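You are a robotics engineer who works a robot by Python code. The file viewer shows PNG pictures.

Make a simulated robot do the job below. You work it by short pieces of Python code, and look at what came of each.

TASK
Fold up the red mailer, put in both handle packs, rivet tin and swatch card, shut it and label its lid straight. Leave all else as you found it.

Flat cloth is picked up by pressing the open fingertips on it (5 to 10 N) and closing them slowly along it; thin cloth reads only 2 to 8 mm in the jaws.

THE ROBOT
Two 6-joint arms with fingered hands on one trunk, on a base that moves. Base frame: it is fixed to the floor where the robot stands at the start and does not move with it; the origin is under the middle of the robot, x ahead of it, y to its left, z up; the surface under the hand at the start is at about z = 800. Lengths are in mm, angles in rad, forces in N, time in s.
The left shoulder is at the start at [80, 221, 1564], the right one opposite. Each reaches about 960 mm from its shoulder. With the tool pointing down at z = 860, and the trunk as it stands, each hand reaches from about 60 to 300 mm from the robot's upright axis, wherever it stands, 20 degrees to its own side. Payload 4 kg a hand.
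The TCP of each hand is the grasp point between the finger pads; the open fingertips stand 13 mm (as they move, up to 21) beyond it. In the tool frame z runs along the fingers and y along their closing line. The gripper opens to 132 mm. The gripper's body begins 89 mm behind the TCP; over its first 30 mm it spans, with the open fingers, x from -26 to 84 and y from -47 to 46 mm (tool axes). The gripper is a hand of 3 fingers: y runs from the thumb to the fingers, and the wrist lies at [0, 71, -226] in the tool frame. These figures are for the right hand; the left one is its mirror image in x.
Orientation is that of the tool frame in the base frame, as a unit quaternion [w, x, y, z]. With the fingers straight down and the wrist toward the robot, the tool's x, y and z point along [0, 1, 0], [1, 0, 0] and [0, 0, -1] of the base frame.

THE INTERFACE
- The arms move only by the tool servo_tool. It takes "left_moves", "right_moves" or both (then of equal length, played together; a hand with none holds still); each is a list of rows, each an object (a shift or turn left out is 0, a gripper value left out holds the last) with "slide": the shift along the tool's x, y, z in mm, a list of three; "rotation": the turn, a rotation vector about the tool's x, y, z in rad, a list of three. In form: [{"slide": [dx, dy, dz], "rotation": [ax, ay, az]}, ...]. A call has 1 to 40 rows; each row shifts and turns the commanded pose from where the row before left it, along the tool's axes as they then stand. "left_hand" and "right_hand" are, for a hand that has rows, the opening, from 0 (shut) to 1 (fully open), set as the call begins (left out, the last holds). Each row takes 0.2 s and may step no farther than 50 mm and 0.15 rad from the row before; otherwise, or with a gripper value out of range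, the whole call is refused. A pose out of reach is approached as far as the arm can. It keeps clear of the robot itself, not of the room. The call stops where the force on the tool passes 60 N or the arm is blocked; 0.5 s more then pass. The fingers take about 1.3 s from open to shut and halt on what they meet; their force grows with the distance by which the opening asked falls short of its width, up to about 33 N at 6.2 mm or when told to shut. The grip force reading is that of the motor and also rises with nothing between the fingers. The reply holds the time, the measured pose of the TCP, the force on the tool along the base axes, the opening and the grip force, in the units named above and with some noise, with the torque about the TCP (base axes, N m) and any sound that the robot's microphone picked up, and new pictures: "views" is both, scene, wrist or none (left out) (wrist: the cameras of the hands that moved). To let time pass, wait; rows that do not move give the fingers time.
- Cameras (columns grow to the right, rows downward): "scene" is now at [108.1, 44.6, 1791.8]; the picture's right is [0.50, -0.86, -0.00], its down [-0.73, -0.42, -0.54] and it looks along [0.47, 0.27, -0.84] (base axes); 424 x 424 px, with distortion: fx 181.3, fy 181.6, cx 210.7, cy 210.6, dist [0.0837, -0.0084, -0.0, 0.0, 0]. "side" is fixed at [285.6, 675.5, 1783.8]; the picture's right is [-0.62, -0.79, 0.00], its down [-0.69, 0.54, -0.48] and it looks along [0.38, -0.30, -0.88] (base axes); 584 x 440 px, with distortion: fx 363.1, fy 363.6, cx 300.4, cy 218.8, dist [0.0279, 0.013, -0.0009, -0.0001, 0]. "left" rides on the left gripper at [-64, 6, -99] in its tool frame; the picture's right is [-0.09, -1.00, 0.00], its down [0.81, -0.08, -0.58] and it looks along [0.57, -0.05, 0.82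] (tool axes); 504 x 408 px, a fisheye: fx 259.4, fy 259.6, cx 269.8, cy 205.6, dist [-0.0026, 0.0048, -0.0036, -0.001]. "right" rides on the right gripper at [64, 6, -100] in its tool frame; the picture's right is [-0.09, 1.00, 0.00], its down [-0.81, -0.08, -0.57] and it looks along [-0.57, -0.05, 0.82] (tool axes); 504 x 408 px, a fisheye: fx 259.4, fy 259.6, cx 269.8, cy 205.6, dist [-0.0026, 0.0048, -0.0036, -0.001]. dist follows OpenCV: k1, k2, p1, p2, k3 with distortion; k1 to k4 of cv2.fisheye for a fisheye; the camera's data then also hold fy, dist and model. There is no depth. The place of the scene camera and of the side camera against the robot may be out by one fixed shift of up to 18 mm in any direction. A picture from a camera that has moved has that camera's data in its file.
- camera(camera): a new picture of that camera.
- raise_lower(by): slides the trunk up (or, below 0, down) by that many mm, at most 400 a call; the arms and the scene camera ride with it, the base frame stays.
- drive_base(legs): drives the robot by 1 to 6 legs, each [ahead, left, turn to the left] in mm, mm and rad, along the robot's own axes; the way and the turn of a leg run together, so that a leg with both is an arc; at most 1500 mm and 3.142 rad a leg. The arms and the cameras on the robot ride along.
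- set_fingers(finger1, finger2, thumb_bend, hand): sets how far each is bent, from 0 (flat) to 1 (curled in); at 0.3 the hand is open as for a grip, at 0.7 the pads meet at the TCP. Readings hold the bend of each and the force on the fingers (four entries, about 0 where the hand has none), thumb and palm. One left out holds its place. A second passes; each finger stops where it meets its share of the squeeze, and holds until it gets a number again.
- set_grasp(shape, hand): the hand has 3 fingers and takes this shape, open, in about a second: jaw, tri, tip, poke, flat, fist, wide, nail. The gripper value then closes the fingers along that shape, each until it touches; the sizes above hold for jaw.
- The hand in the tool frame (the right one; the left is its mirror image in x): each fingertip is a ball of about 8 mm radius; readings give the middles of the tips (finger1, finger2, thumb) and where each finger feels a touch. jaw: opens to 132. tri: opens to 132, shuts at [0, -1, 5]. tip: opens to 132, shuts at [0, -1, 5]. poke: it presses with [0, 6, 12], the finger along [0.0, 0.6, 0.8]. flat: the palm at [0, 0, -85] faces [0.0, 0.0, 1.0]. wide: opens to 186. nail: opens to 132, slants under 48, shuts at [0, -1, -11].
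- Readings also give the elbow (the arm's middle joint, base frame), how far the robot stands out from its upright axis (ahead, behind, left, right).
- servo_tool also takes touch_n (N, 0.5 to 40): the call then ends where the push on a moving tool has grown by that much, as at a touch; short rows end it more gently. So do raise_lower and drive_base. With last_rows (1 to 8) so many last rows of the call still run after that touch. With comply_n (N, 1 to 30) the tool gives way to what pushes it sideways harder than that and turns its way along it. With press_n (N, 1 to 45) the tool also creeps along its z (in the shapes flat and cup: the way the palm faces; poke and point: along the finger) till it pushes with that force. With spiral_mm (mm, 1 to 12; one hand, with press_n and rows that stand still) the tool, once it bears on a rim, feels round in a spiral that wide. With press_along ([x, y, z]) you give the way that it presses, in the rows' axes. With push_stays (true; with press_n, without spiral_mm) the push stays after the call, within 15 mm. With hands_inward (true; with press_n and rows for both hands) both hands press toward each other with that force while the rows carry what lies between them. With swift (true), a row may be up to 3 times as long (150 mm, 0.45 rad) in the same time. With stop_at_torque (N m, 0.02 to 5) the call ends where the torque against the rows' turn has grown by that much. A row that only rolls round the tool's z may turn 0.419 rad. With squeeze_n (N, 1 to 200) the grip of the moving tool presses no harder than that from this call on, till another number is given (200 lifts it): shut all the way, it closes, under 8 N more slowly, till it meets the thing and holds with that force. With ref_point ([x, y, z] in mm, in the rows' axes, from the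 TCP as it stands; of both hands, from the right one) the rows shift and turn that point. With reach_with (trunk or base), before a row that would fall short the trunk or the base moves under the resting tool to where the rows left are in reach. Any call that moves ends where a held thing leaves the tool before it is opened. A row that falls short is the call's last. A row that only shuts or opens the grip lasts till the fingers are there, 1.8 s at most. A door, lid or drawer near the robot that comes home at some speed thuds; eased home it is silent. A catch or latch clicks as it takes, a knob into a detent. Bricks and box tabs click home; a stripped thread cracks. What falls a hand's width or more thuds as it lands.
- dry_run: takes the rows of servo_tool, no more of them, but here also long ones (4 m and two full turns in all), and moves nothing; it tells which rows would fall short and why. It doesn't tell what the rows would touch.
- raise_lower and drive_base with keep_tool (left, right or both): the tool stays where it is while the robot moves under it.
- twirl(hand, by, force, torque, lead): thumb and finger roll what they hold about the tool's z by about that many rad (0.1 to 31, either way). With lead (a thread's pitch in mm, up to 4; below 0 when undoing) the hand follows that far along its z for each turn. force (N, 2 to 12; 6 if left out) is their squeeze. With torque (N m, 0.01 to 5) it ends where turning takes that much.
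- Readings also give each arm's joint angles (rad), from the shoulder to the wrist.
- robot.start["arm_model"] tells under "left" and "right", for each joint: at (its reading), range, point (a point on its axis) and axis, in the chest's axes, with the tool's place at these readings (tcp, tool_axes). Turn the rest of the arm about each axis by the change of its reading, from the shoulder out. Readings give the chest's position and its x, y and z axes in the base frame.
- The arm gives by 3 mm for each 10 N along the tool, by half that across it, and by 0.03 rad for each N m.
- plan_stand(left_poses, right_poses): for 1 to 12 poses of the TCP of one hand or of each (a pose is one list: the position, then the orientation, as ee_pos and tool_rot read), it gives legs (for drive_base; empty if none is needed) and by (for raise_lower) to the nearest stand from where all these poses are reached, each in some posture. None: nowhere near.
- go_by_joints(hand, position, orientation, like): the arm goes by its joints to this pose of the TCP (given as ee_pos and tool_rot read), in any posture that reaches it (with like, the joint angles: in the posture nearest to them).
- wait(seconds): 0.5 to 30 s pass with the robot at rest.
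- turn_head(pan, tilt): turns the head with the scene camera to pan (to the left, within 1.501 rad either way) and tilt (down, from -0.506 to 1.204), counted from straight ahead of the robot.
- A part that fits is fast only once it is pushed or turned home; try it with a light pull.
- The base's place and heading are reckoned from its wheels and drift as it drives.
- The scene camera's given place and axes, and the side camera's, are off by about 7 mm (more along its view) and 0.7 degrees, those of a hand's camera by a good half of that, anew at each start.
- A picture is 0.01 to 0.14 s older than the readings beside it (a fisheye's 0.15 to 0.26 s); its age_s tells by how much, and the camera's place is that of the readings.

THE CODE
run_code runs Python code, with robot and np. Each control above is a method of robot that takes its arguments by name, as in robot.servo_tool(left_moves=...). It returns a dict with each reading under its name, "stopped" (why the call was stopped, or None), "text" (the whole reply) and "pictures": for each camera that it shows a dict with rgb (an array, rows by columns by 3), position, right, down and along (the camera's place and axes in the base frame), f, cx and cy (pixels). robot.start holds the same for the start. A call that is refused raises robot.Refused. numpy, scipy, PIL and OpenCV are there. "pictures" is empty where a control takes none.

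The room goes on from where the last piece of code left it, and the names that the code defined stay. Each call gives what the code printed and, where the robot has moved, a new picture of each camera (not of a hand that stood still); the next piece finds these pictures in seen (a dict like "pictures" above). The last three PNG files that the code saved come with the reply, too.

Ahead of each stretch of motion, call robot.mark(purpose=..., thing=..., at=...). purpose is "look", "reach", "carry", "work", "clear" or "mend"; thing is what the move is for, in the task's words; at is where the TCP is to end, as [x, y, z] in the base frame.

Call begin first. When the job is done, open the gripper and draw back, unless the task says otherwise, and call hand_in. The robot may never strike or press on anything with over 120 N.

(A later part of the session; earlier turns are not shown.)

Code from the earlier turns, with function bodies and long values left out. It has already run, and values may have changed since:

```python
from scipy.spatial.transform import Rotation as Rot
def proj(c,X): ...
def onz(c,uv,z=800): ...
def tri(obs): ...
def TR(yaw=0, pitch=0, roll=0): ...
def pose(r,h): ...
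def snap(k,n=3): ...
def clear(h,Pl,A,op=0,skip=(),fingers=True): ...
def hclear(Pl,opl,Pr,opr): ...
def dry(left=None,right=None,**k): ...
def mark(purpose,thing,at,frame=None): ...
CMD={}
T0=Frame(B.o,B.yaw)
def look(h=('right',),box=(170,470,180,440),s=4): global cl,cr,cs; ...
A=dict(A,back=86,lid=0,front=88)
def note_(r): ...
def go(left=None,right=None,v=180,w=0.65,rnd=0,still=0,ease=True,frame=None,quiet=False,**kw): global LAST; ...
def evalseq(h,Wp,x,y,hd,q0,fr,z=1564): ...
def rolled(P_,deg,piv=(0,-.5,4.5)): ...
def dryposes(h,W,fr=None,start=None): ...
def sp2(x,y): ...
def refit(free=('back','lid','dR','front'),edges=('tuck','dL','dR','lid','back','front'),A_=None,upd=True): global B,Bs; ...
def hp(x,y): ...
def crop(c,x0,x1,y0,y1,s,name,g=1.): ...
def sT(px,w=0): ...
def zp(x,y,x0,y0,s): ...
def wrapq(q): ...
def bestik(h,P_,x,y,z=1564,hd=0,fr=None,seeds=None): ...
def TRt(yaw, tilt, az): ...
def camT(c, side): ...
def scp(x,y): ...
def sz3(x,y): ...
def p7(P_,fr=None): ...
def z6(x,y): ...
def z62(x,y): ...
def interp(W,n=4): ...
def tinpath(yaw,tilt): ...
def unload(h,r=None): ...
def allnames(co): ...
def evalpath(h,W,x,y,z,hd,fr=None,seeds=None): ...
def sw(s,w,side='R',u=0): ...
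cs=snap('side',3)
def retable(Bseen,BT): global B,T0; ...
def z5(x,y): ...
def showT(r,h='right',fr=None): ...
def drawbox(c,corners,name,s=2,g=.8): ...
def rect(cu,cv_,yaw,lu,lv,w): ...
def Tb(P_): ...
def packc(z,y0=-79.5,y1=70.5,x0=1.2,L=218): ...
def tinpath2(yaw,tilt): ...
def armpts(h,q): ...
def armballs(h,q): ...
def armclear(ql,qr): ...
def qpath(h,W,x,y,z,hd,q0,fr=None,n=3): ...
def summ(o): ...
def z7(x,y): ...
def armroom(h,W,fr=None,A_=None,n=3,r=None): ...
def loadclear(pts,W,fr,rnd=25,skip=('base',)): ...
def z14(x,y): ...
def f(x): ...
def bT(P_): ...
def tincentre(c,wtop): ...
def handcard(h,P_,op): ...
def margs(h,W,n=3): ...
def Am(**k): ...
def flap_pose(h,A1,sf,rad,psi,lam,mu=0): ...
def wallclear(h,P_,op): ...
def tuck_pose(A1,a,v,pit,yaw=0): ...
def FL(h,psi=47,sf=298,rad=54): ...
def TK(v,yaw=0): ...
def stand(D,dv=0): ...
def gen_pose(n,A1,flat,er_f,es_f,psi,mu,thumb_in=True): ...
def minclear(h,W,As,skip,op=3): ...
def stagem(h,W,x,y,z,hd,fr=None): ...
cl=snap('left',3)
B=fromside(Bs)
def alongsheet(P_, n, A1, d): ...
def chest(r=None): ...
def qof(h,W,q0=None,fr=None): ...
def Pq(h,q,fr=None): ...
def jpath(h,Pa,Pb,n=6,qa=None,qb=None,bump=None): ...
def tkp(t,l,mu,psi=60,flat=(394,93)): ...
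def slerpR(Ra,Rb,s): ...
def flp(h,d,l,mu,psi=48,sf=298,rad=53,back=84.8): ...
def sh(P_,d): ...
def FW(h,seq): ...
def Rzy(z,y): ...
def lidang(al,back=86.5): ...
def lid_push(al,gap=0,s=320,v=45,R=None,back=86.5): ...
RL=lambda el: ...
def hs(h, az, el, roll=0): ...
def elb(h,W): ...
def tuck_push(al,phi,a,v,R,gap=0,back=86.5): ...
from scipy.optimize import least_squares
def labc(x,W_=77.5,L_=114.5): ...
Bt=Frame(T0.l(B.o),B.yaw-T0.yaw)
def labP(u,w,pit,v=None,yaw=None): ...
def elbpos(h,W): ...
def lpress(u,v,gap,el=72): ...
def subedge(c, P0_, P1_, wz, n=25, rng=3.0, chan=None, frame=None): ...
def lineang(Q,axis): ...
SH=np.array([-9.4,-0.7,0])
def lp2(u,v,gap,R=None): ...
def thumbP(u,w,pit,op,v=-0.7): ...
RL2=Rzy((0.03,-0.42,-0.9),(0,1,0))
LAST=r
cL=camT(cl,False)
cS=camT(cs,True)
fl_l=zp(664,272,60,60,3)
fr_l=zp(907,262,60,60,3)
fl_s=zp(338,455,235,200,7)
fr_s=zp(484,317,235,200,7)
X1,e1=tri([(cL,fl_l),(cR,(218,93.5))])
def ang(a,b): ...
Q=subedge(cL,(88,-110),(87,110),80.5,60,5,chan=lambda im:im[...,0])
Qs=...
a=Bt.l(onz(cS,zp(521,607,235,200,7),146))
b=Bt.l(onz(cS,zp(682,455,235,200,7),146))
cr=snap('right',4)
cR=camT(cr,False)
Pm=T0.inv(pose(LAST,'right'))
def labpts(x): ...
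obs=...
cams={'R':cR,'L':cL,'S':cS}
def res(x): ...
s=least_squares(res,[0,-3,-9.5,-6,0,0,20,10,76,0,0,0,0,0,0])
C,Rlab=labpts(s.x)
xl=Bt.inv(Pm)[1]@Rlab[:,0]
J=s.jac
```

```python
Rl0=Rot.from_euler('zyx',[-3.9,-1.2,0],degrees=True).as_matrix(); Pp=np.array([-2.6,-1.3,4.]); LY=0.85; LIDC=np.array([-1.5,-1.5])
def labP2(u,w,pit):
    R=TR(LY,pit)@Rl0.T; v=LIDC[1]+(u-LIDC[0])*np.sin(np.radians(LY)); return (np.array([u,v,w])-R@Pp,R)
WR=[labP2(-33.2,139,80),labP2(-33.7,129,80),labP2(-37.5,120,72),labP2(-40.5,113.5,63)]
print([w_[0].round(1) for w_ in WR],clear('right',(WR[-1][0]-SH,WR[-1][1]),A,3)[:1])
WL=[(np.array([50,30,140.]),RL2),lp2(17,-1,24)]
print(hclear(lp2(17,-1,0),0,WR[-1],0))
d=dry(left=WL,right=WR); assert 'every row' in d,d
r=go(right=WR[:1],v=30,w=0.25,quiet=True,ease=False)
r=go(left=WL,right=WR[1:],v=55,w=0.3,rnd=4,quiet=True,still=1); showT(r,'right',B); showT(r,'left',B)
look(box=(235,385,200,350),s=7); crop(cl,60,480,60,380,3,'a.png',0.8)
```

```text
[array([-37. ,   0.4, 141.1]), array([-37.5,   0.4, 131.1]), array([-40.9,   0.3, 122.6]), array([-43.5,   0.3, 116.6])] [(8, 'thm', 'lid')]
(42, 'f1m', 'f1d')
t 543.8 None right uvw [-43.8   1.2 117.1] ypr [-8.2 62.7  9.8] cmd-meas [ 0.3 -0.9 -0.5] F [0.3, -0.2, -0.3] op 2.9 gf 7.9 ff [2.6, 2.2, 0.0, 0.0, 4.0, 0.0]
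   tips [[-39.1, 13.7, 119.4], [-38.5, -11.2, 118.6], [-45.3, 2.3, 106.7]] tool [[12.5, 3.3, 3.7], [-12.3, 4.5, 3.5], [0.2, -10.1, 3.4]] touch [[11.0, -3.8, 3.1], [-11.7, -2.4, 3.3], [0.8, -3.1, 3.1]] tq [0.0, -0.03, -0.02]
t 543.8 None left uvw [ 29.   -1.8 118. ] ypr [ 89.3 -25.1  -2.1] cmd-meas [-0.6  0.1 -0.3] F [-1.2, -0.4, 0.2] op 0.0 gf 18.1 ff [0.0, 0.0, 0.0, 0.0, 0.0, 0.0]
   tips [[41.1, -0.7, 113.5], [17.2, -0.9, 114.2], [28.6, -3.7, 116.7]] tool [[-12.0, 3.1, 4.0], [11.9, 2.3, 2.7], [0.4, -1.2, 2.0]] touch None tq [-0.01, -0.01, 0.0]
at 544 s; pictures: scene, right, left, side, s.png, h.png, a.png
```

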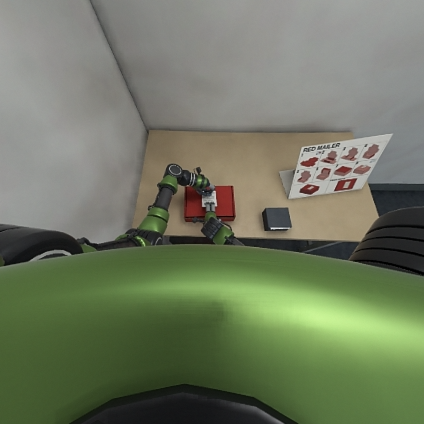

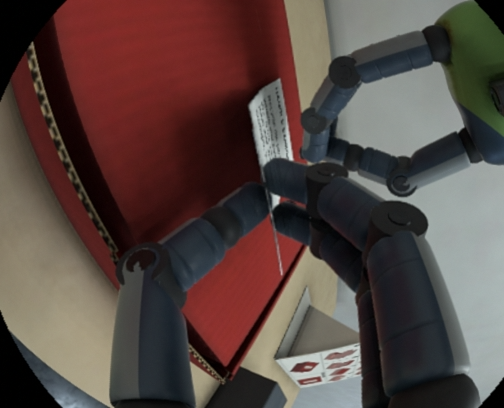

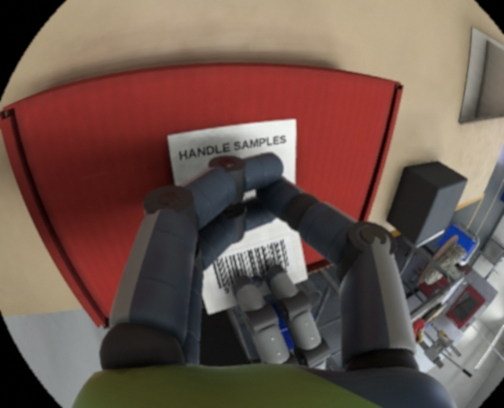

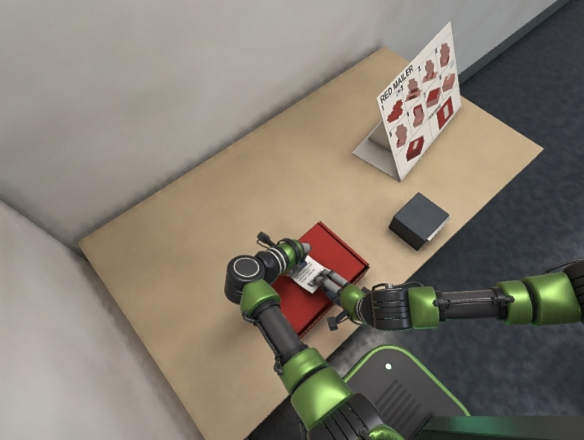

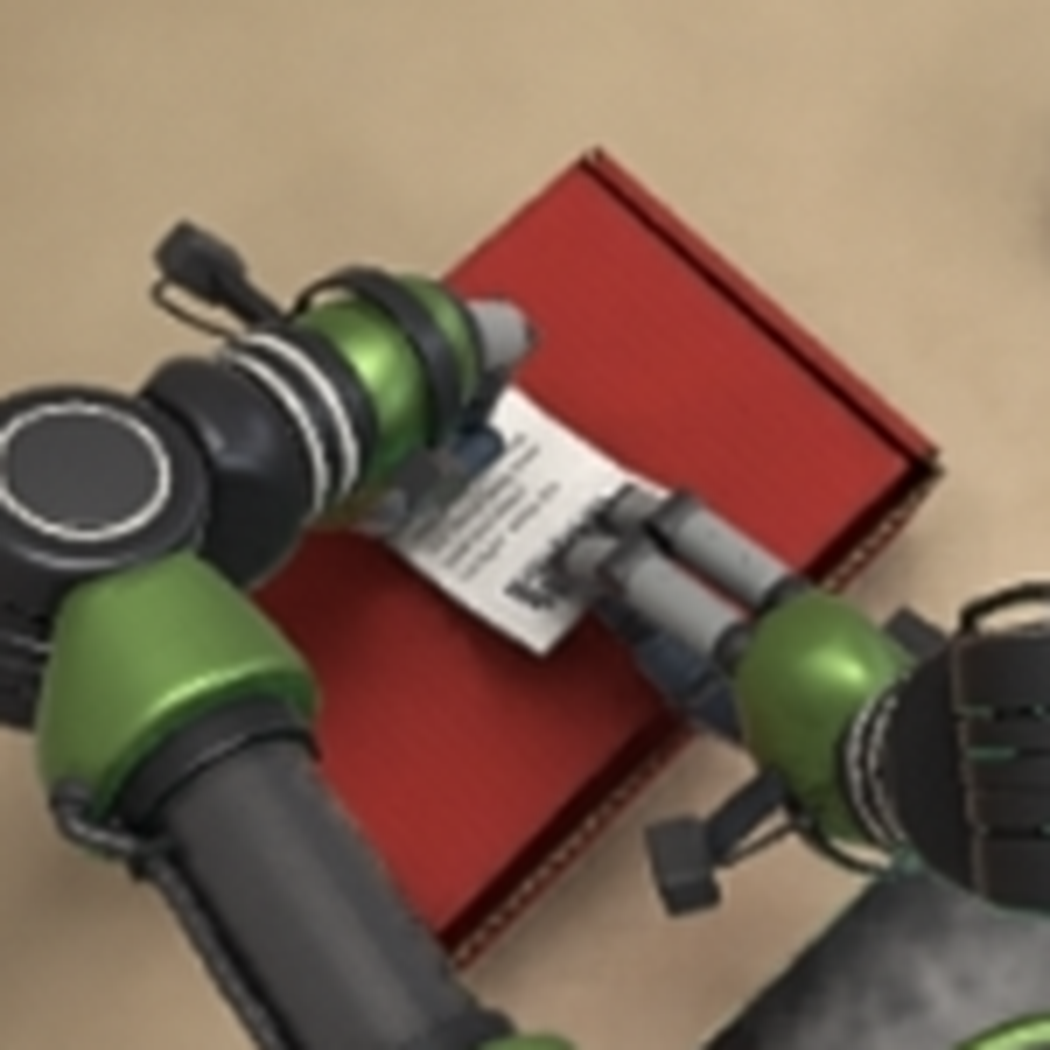

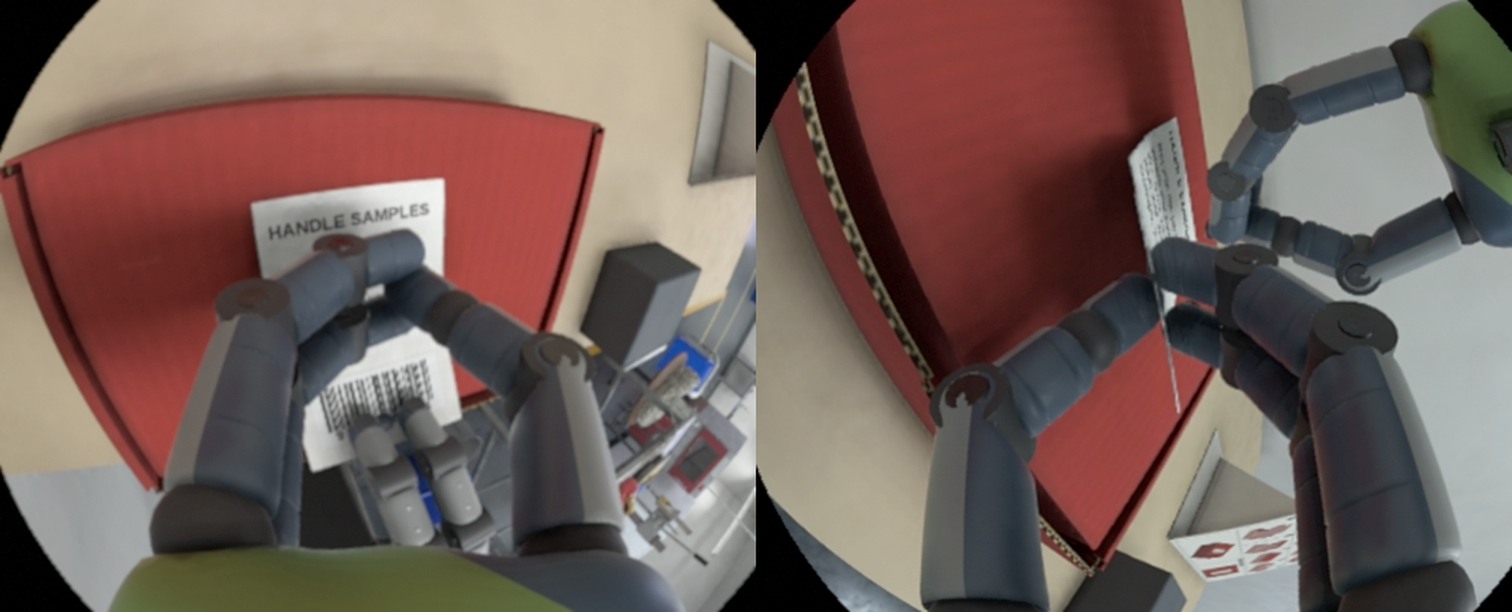

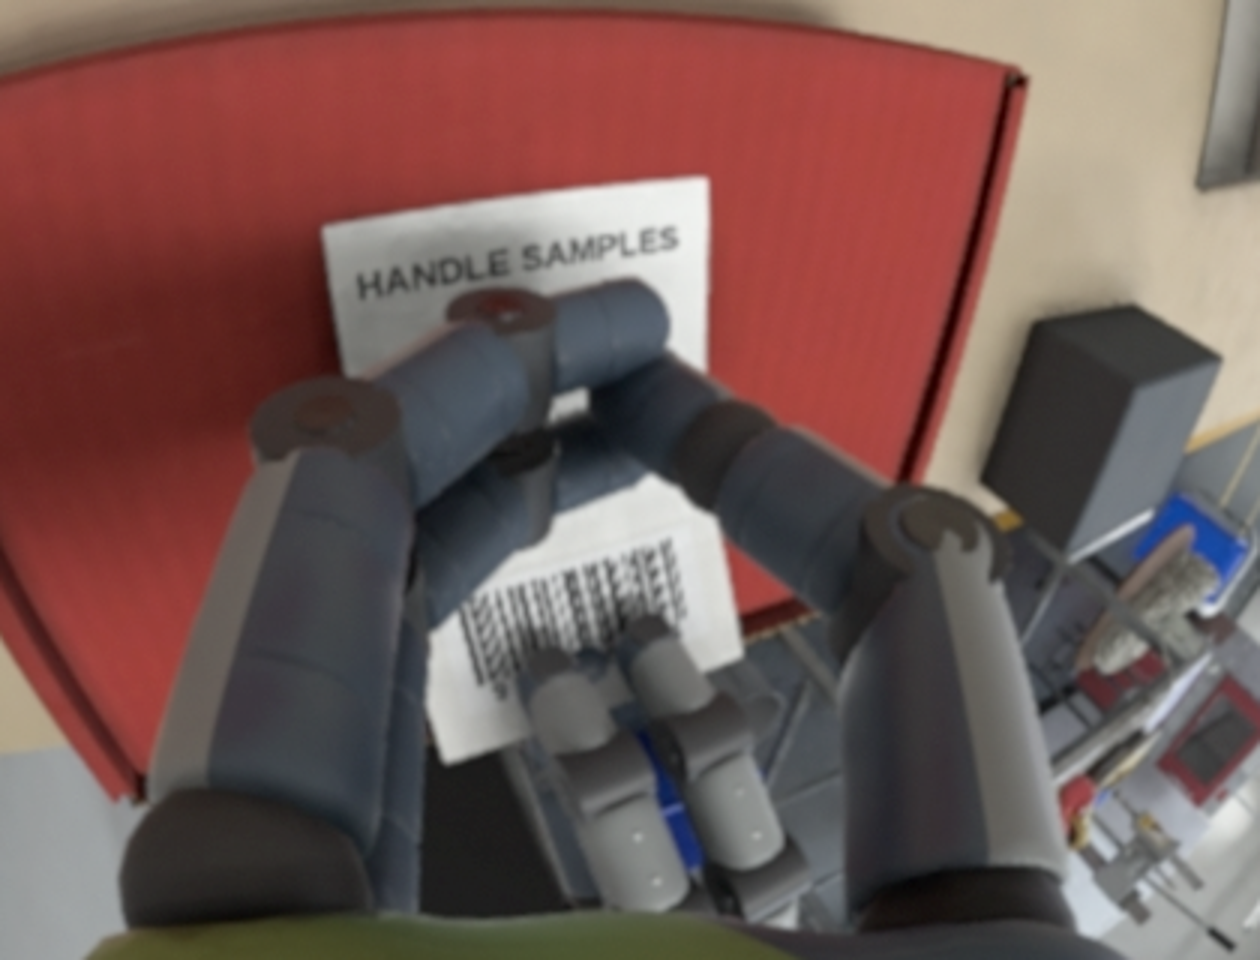

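```python
cL=camT(cl,False); cS=camT(cs,True); cR=camT(cr,False)
a=Bt.l(onz(cL,zp(321,226,60,60,3),81)); b=Bt.l(onz(cL,zp(709,176,60,60,3),81)); print(a.round(1),b.round(1),np.linalg.norm(a-b).round(1),ang(a,b),((a+b)/2).round(1))
Q=subedge(cL,(b[0],b[1]+4),(a[0],a[1]-4),81,40); print('label far edge',lineang(Q,'v'))
Q=subedge(cL,(88,-100),(87,100),81,60,4,chan=lambda im:im[...,0]); print('lid back edge',lineang(Q,'v'))
for p in ((22*2/3,161*2/3),(594*2/3,123*2/3)): print(Bt.l(onz(cL,p,81)).round(1))
X,e=tri([(cL,zp(321,226,60,60,3)),(cR,(279.5,78.5))]); print('far left',Bt.l(X).round(1),np.round(e,1))
X,e=tri([(cL,zp(443,766,60,60,3)),(cS,zp(542,658,235,200,7))]); print('near left',Bt.l(X).round(1),np.round(e,1))
X,e=tri([(cL,zp(745,657,60,60,3)),(cR,(282,275))]); print('near right',Bt.l(X).round(1),np.round(e,1))
```

```text
[54.  41.3 81. ] [ 58.1 -35.1  81. ] 76.5 3.12 [56.1  3.1 81. ]
label far edge (3.15, 56.2, 40)
lid back edge (1.12, 88.7, 60)
[ 84.2 122.1  81. ]
[  90.7 -122.5   81. ]
far left [54.4 41.1 82.5] [0.2 0.2]
near left [-56.   36.8 116.8] [1.4 1.4]
near right [-47.7 -40.8 118.8] [0.4 0.4]
at 544 s; pictures: none, as the robot has not moved
```

```python
p,R=B.inv(CMD['right']); Pw=p+R@Pp
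Rz_=Rot.from_euler('z',-2.0,degrees=True).as_matrix(); P2=(Pw+Rz_@(p-Pw),Rz_@R)
r=go(right=[P2],v=20,w=0.1,quiet=True,still=1); showT(r,'right',B)
look(box=(235,385,200,350),s=7); cL=camT(cl,False)
Q=subedge(cL,(57,-30),(55,33),81,40); print('label far edge',lineang(Q,'v'))
Q=subedge(cL,(88,-100),(87,100),81,60,4,chan=lambda im:im[...,0]); print('lid back edge',lineang(Q,'v'))
Q=subedge(cL,(52,39),(28,39),81,15,4); print('left side',Q[:,1].mean().round(1)); Q=subedge(cL,(52,-37),(28,-37),81,15,4); print('right side',Q[:,1].mean().round(1))
```

```text
t 544.8 None right uvw [-45.    1.5 115.9] ypr [-10.4  62.6  10. ] cmd-meas [ 1.6 -1.1  0.7] F [0.1, 0.0, 0.5] op 2.9 gf 8.1 ff [2.8, 2.3, 0.0, 0.1, 4.0, 0.0]
   tips [[-39.8, 13.7, 118.2], [-40.5, -11.1, 116.8], [-46.5, 2.6, 105.5]] tool [[12.5, 3.3, 3.7], [-12.4, 3.8, 3.5], [0.2, -10.1, 3.4]] touch [[11.2, -4.0, 3.1], [-12.7, -1.9, 3.9], [1.2, -3.1, 2.8]] tq [0.02, 0.02, -0.02]
label far edge (1.14, 57.0, 40)
lid back edge (0.92, 89.7, 60)
left side 40.0
right side -38.0
at 545 s; pictures: scene, side, s.png, h.png
```

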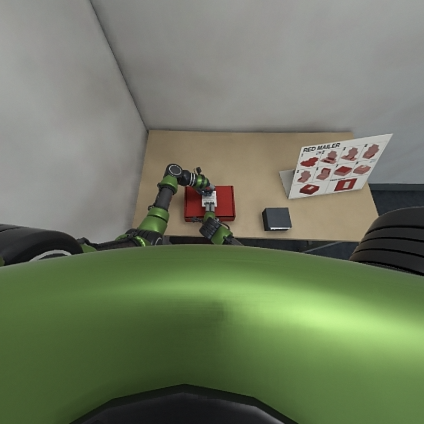

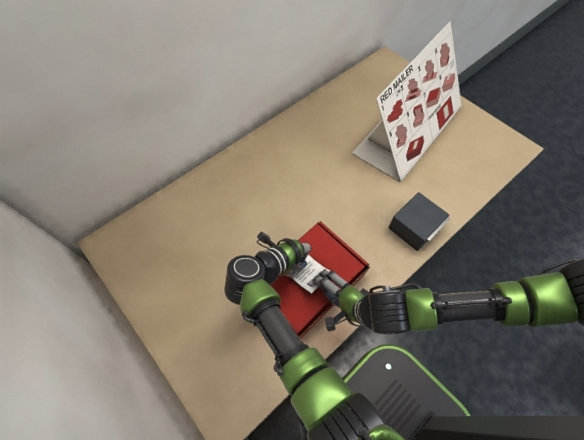

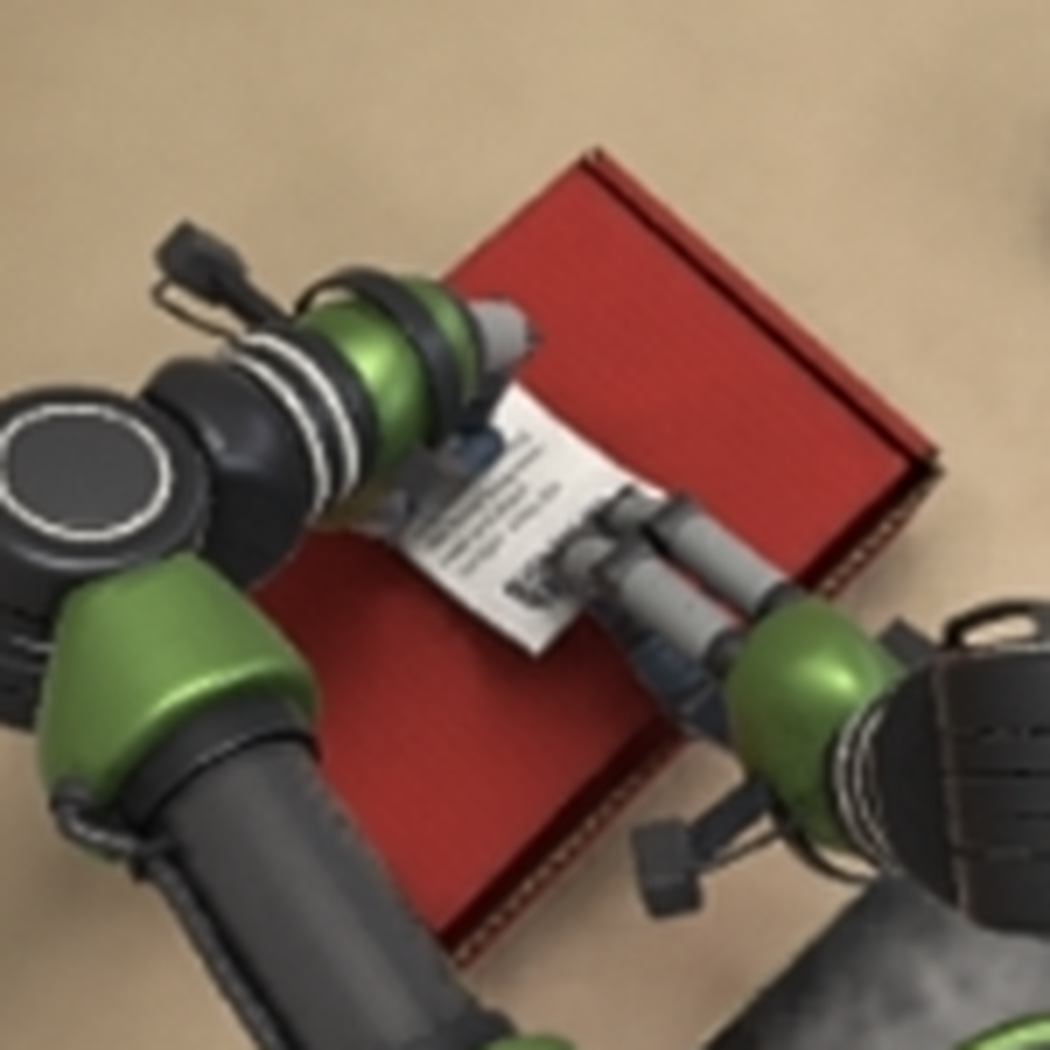

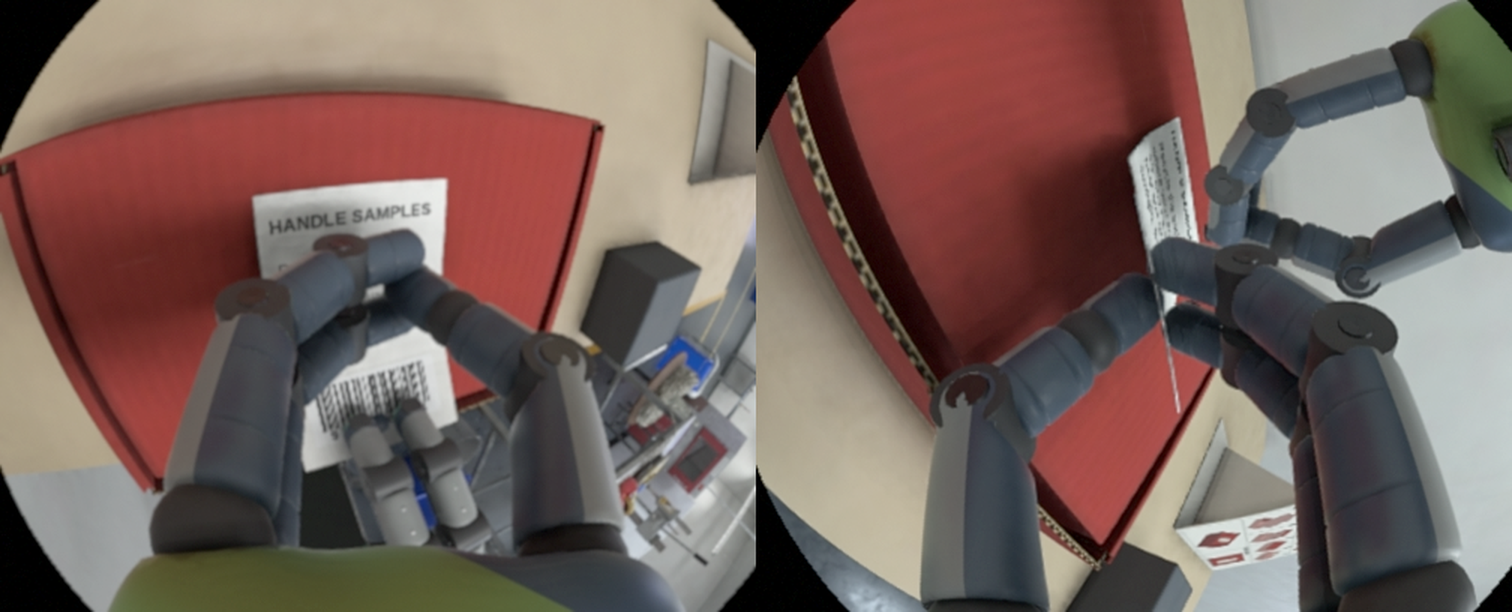

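```python
mark('work','label',lp2(23,0,0)[0])
r=go(left=[lp2(23,0,6)],v=60,quiet=True)
r=go(left=[lp2(23,0,-6)],v=20,quiet=True,ease=False,touch_n=4); showT(r,'left',B)
dn=(CMD['left'][1].T@np.array([0,0,-1.])).round(4).tolist()
r=note_(robot.servo_tool(left_moves=[{}]*6,press_n=14,press_along=dn,push_stays=True)); LAST=r; showT(r,'left',B); showT(r,'right',B)
look(box=(235,385,200,350),s=7); cL=camT(cl,False)
Q=subedge(cL,(57,-30),(55,33),81,40); print('label far edge',lineang(Q,'v'))
Q=subedge(cL,(89,-90),(88,90),81,60,4,chan=lambda im:im[...,0]); print('lid back edge',lineang(Q,'v'))
```

```text
>> ["stopped in row 4 (left hand): the force on the tool changed by as much as was asked; the commanded pose now lies on the row's line, as far along as the tool got"]
t 547.1 stopped in row 4 (left hand): the force on the tool changed by as much as was asked; the commanded pose now lies on the row's line, as far along as the tool got left uvw [35.1 -0.4 93. ] ypr [ 89.3 -25.1  -2.1] cmd-meas [0. 0. 0.] F [0.0, -0.6, 1.7] op 0.0 gf 18.2 ff [0.0, 0.0, 0.0, 0.0, 0.0, 0.0]
   tips [[46.8, -0.4, 89.5], [23.1, -0.9, 87.9], [34.8, -2.4, 91.7]] tool [[-11.6, 1.7, 3.6], [12.2, 1.6, 4.5], [0.4, -1.2, 2.0]] touch None tq [0.02, -0.03, 0.0]
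t 548.5 None left uvw [34.4  0.2 92.5] ypr [ 89.1 -25.4  -2.3] cmd-meas [ 0.7 -0.6  0.5] F [-3.6, 0.5, 14.6] op 0.0 gf 18.0 ff [0.1, 0.0, 0.0, 0.0, 0.0, 0.1]
   tips [[46.0, -0.1, 90.3], [22.1, 0.1, 88.6], [34.7, -2.5, 92.4]] tool [[-11.5, 0.8, 2.6], [12.5, 1.4, 3.2], [-0.2, -2.4, 1.3]] touch None tq [-0.05, 0.0, 0.01]
t 548.5 None right uvw [-44.8   1.6 115.7] ypr [-10.4  62.7   9.8] cmd-meas [ 1.4 -1.2  0.9] F [2.3, -0.1, -2.0] op 2.3 gf 7.7 ff [2.2, 2.6, 0.1, 0.0, 4.6, 0.0]
   tips [[-40.5, 13.3, 116.9], [-40.4, -11.0, 116.6], [-46.4, 2.7, 105.3]] tool [[11.9, 2.0, 3.5], [-12.4, 3.8, 3.5], [0.2, -10.1, 3.4]] touch [[10.9, -4.6, 3.0], [-11.8, -2.2, 3.8], [0.5, -2.9, 2.7]] tq [0.01, -0.02, 0.0]
label far edge (-1.26, 54.6, 35)
lid back edge (1.59, 88.1, 60)
at 549 s; pictures: scene, left, side, s.png, h.png
```

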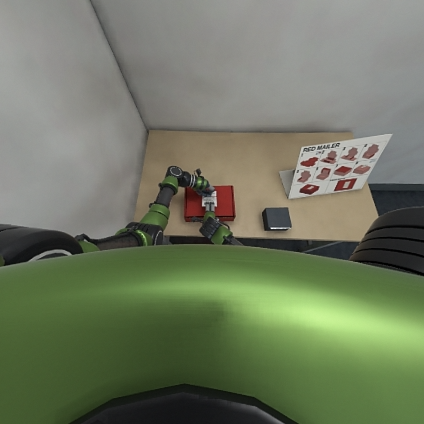

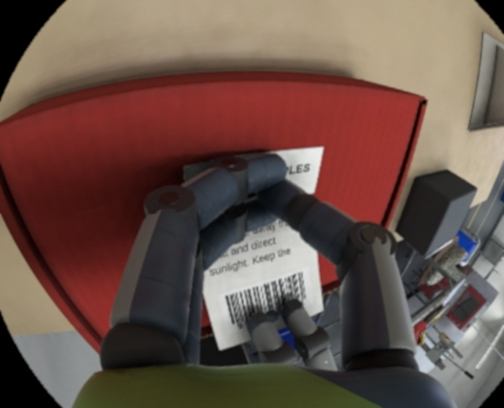

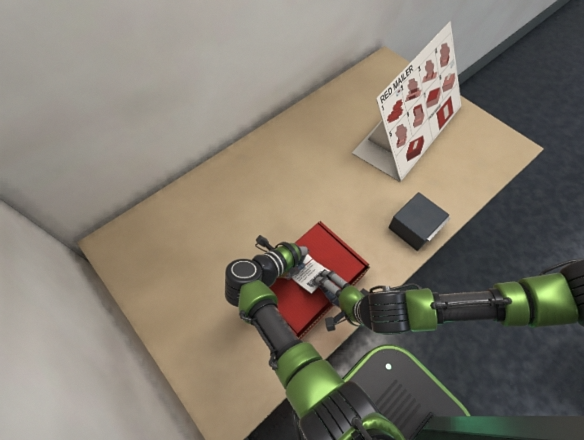

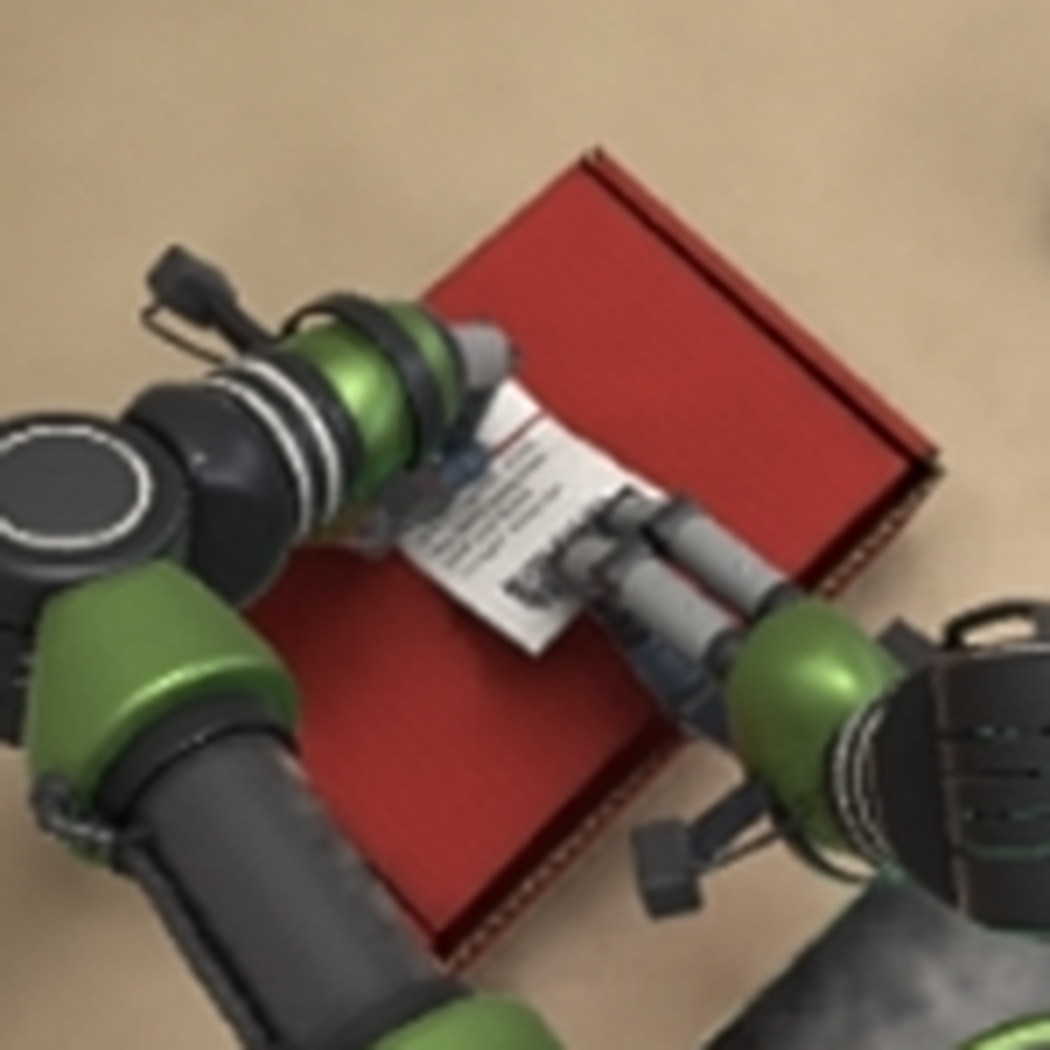

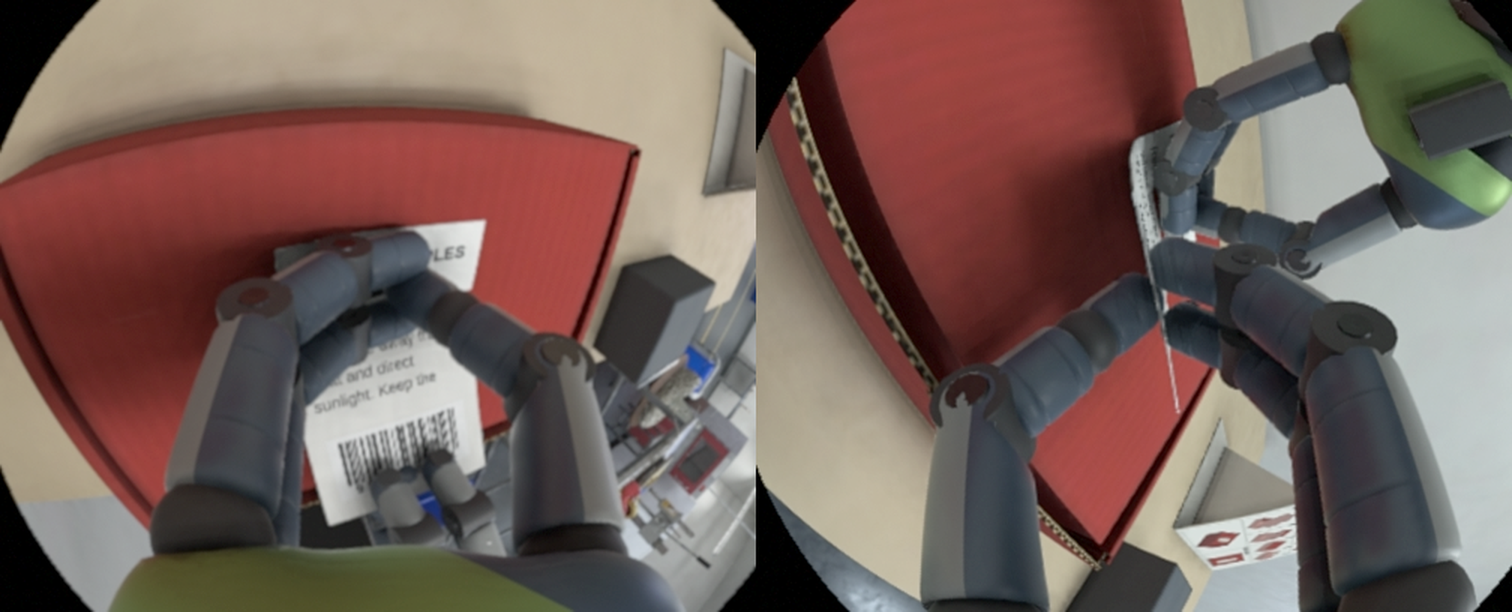

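```python
cL=camT(cl,False)
a=Bt.l(onz(cL,(275/1.5,247/1.5),80)); b=Bt.l(onz(cL,(486/1.5,220/1.5),80)); print(a.round(1),b.round(1),ang(a,b))
def thumbP(u,w,pit,op,v=2.2):
    R=TR(0.5,pit); return (np.array([u,v,w])-R@np.array([0,-(8.5+op/2),3.7]),R)
p,R=B.inv(CMD['right']); e=np.array([1.2,-1,0.8])
W=[sh(thumbP(-46.5,103.5,56,16),e),sh(thumbP(-49.5,99,46,16),e),sh(thumbP(-52.5,94,34,16),e)]
print([clear('right',(w_[0]-SH,w_[1]),A,16)[0] for w_ in W],[hclear(B.inv(CMD['left']),0,w_,16) for w_ in W])
d=dry(right=W); assert 'every row' in d,d
mark('clear','label',W[-1][0]+[-40,0,15])
r=go(right=W,v=25,w=0.35,quiet=True,ease=False,right_hand=16/186,touch_n=6); showT(r,'right',B); showT(r,'left',B)
look(box=(235,385,200,350),s=7); crop(cr,150,400,40,330,4,'a.png',0.7)
```

```text
[50.9 37.5 80. ] [ 52.1 -40.   80. ] 0.89
[(12, 'thm', 'lid'), (9, 'thd', 'lid'), (4, 'thd', 'lid')] [(41, 'cam', 'f1p'), (38, 'body', 'f1p'), (32, 'body', 'f1p')]
t 550.8 None right uvw [-40.7   3.4 107.6] ypr [ 0.1 34.   0.7] cmd-meas [ 1.  -2.1 -0.6] F [1.5, -0.2, -0.7] op 19.8 gf 0.0 ff [0.0, 0.0, 0.0, 0.0, 0.6, 0.0]
   tips [[-24.2, 16.6, 113.5], [-24.5, -9.1, 112.5], [-54.3, 3.8, 93.1]] tool [[13.1, 17.0, 4.6], [-12.6, 16.1, 4.9], [0.3, -19.4, 4.5]] touch [None, None, [-0.5, -13.2, 1.1]] tq [0.03, -0.01, -0.01]
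t 550.8 None left uvw [34.5  0.2 92.5] ypr [ 89.2 -25.4  -2.1] cmd-meas [ 0.6 -0.6  0.5] F [-2.8, -0.1, 13.7] op 0.0 gf 18.2 ff [0.0, 0.1, 0.1, 0.0, 0.1, 0.1]
   tips [[46.1, -0.2, 90.2], [22.2, 0.1, 88.6], [34.8, -2.5, 92.4]] tool [[-11.5, 0.8, 2.6], [12.5, 1.4, 3.2], [-0.2, -2.4, 1.3]] touch None tq [-0.03, 0.05, -0.02]
at 551 s; pictures: scene, right, side, s.png, h.png, a.png
```

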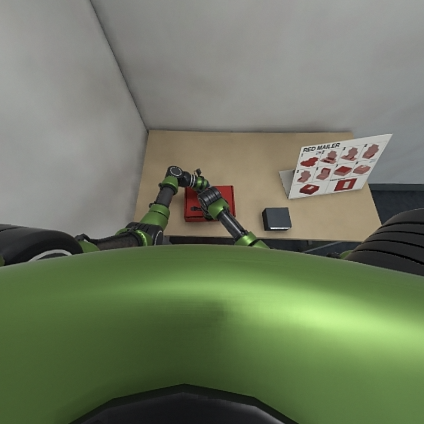

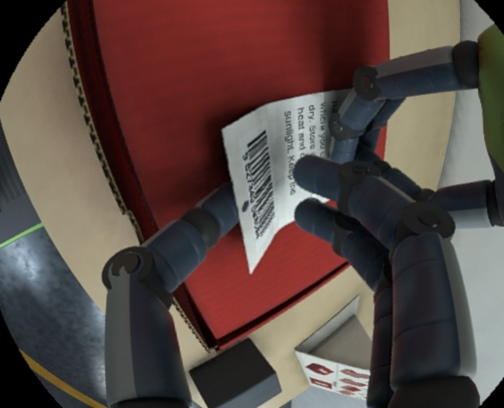

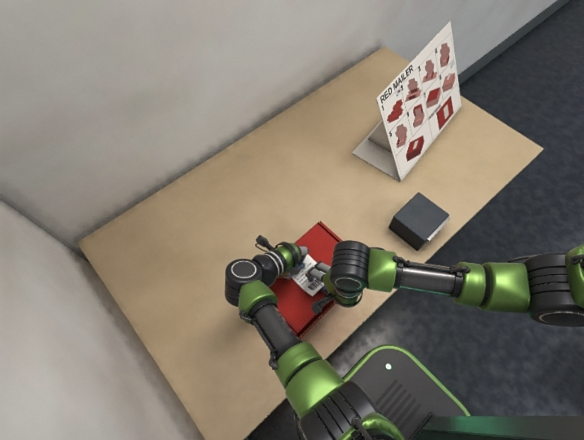

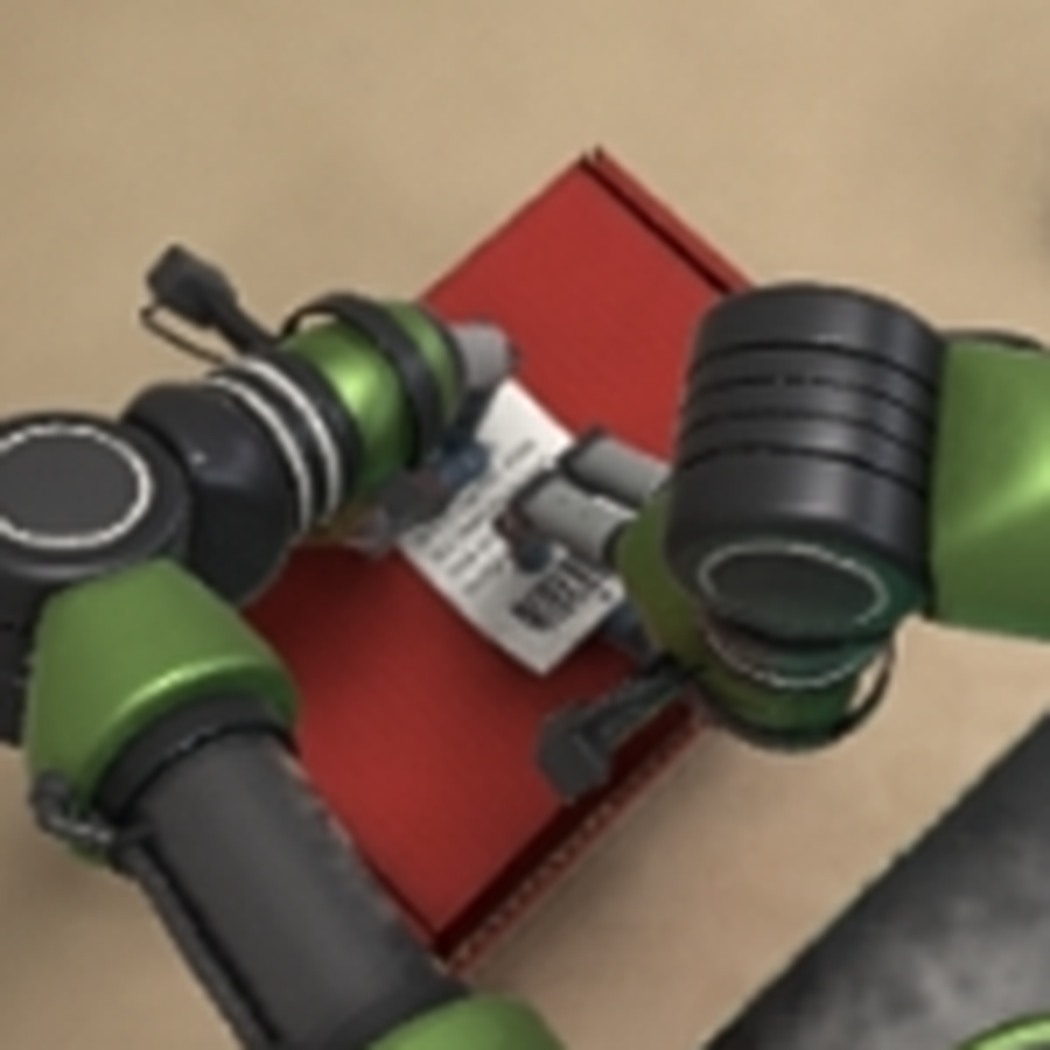

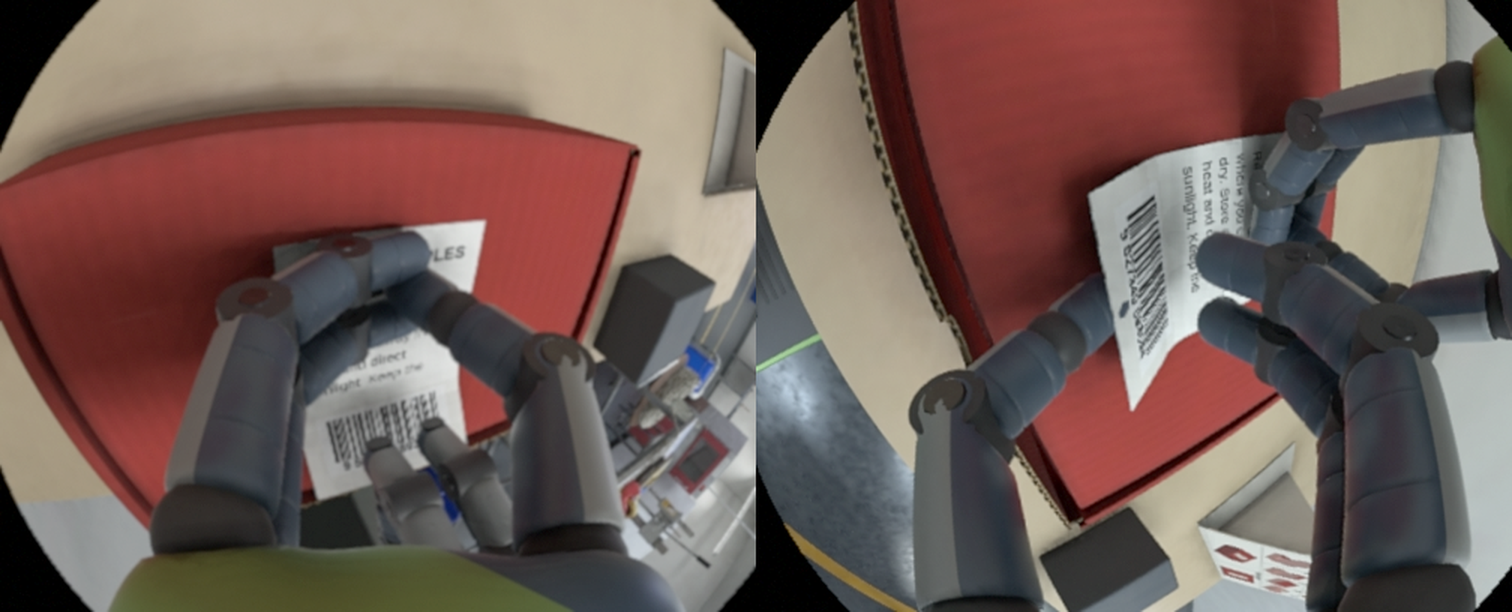

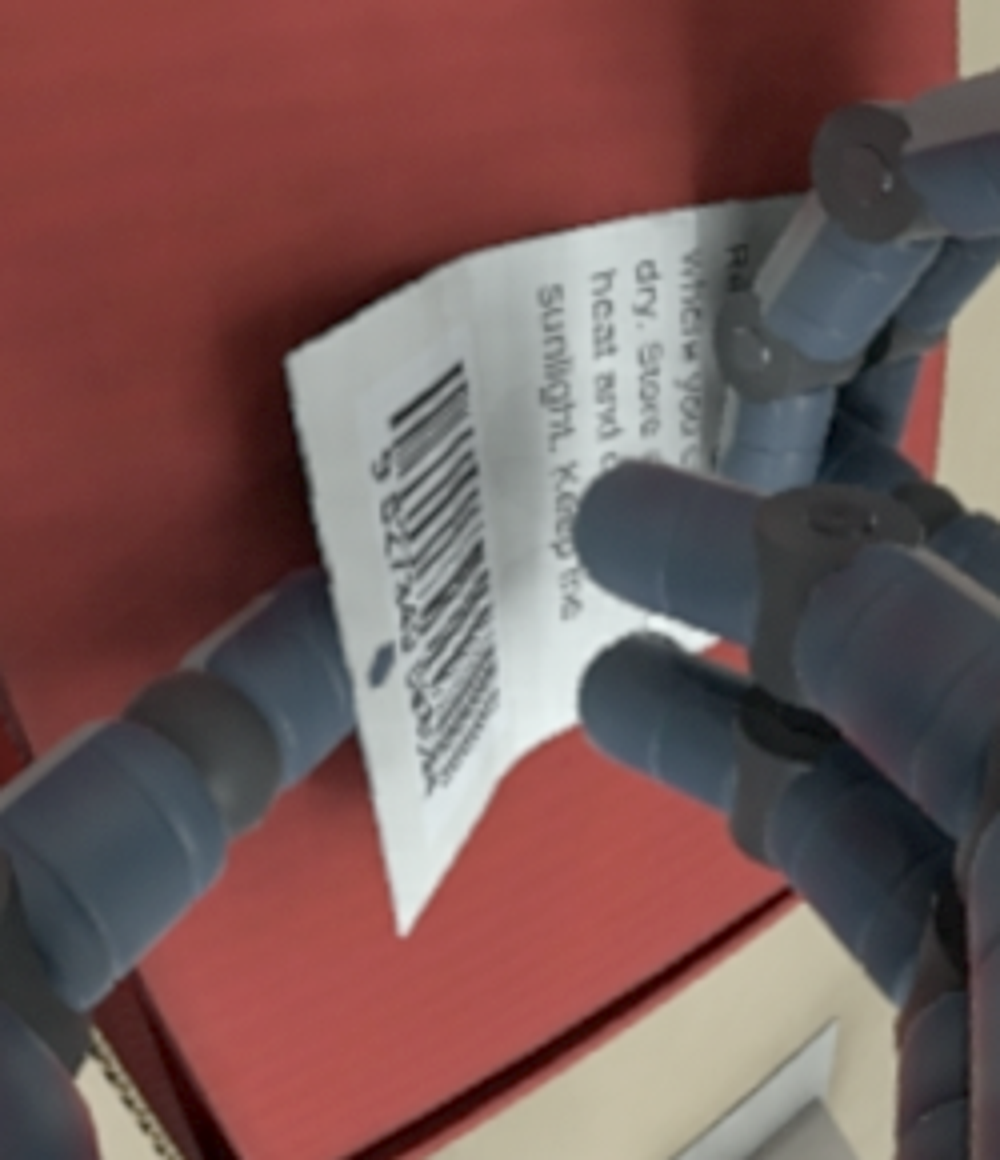

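```python
p,R=B.inv(CMD['right'])
r=go(right=[(p+[-16,0,1],R)],v=12,quiet=True,ease=False,touch_n=6); showT(r,'right',B); showT(r,'left',B)
look(box=(235,385,200,350),s=7); crop(cr,150,400,40,330,4,'a.png',0.7)
```

```text
>> ["stopped in row 4 (right hand): the force on the tool changed by as much as was asked; the commanded pose now lies on the row's line, as far along as the tool got"]
t 552.1 stopped in row 4 (right hand): the force on the tool changed by as much as was asked; the commanded pose now lies on the row's line, as far along as the tool got right uvw [-43.9   3.1 107.3] ypr [ 0.1 34.   0.7] cmd-meas [0. 0. 0.] F [-0.4, 0.5, -0.3] op 18.4 gf 0.1 ff [0.1, 0.0, 0.0, 0.0, 0.1, 0.0]
   tips [[-27.4, 16.2, 113.2], [-27.7, -9.4, 112.2], [-56.8, 3.5, 93.7]] tool [[13.1, 17.0, 4.6], [-12.6, 16.1, 4.9], [0.4, -18.3, 4.1]] touch None tq [0.02, 0.02, -0.06]
t 552.1 stopped in row 4 (right hand): the force on the tool changed by as much as was asked; the commanded pose now lies on the row's line, as far along as the tool got left uvw [34.5  0.2 92.4] ypr [ 89.1 -25.4  -2.3] cmd-meas [ 0.6 -0.6  0.6] F [-3.4, 0.0, 13.6] op 0.0 gf 17.9 ff [0.0, 0.0, 0.0, 0.0, 0.0, 0.0]
   tips [[46.1, -0.1, 90.2], [22.2, 0.1, 88.5], [34.8, -2.5, 92.3]] tool [[-11.5, 0.8, 2.6], [12.5, 1.4, 3.2], [-0.2, -2.4, 1.3]] touch None tq [-0.02, 0.06, -0.01]
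at 552 s; pictures: scene, right, side, s.png, h.png, a.png
```

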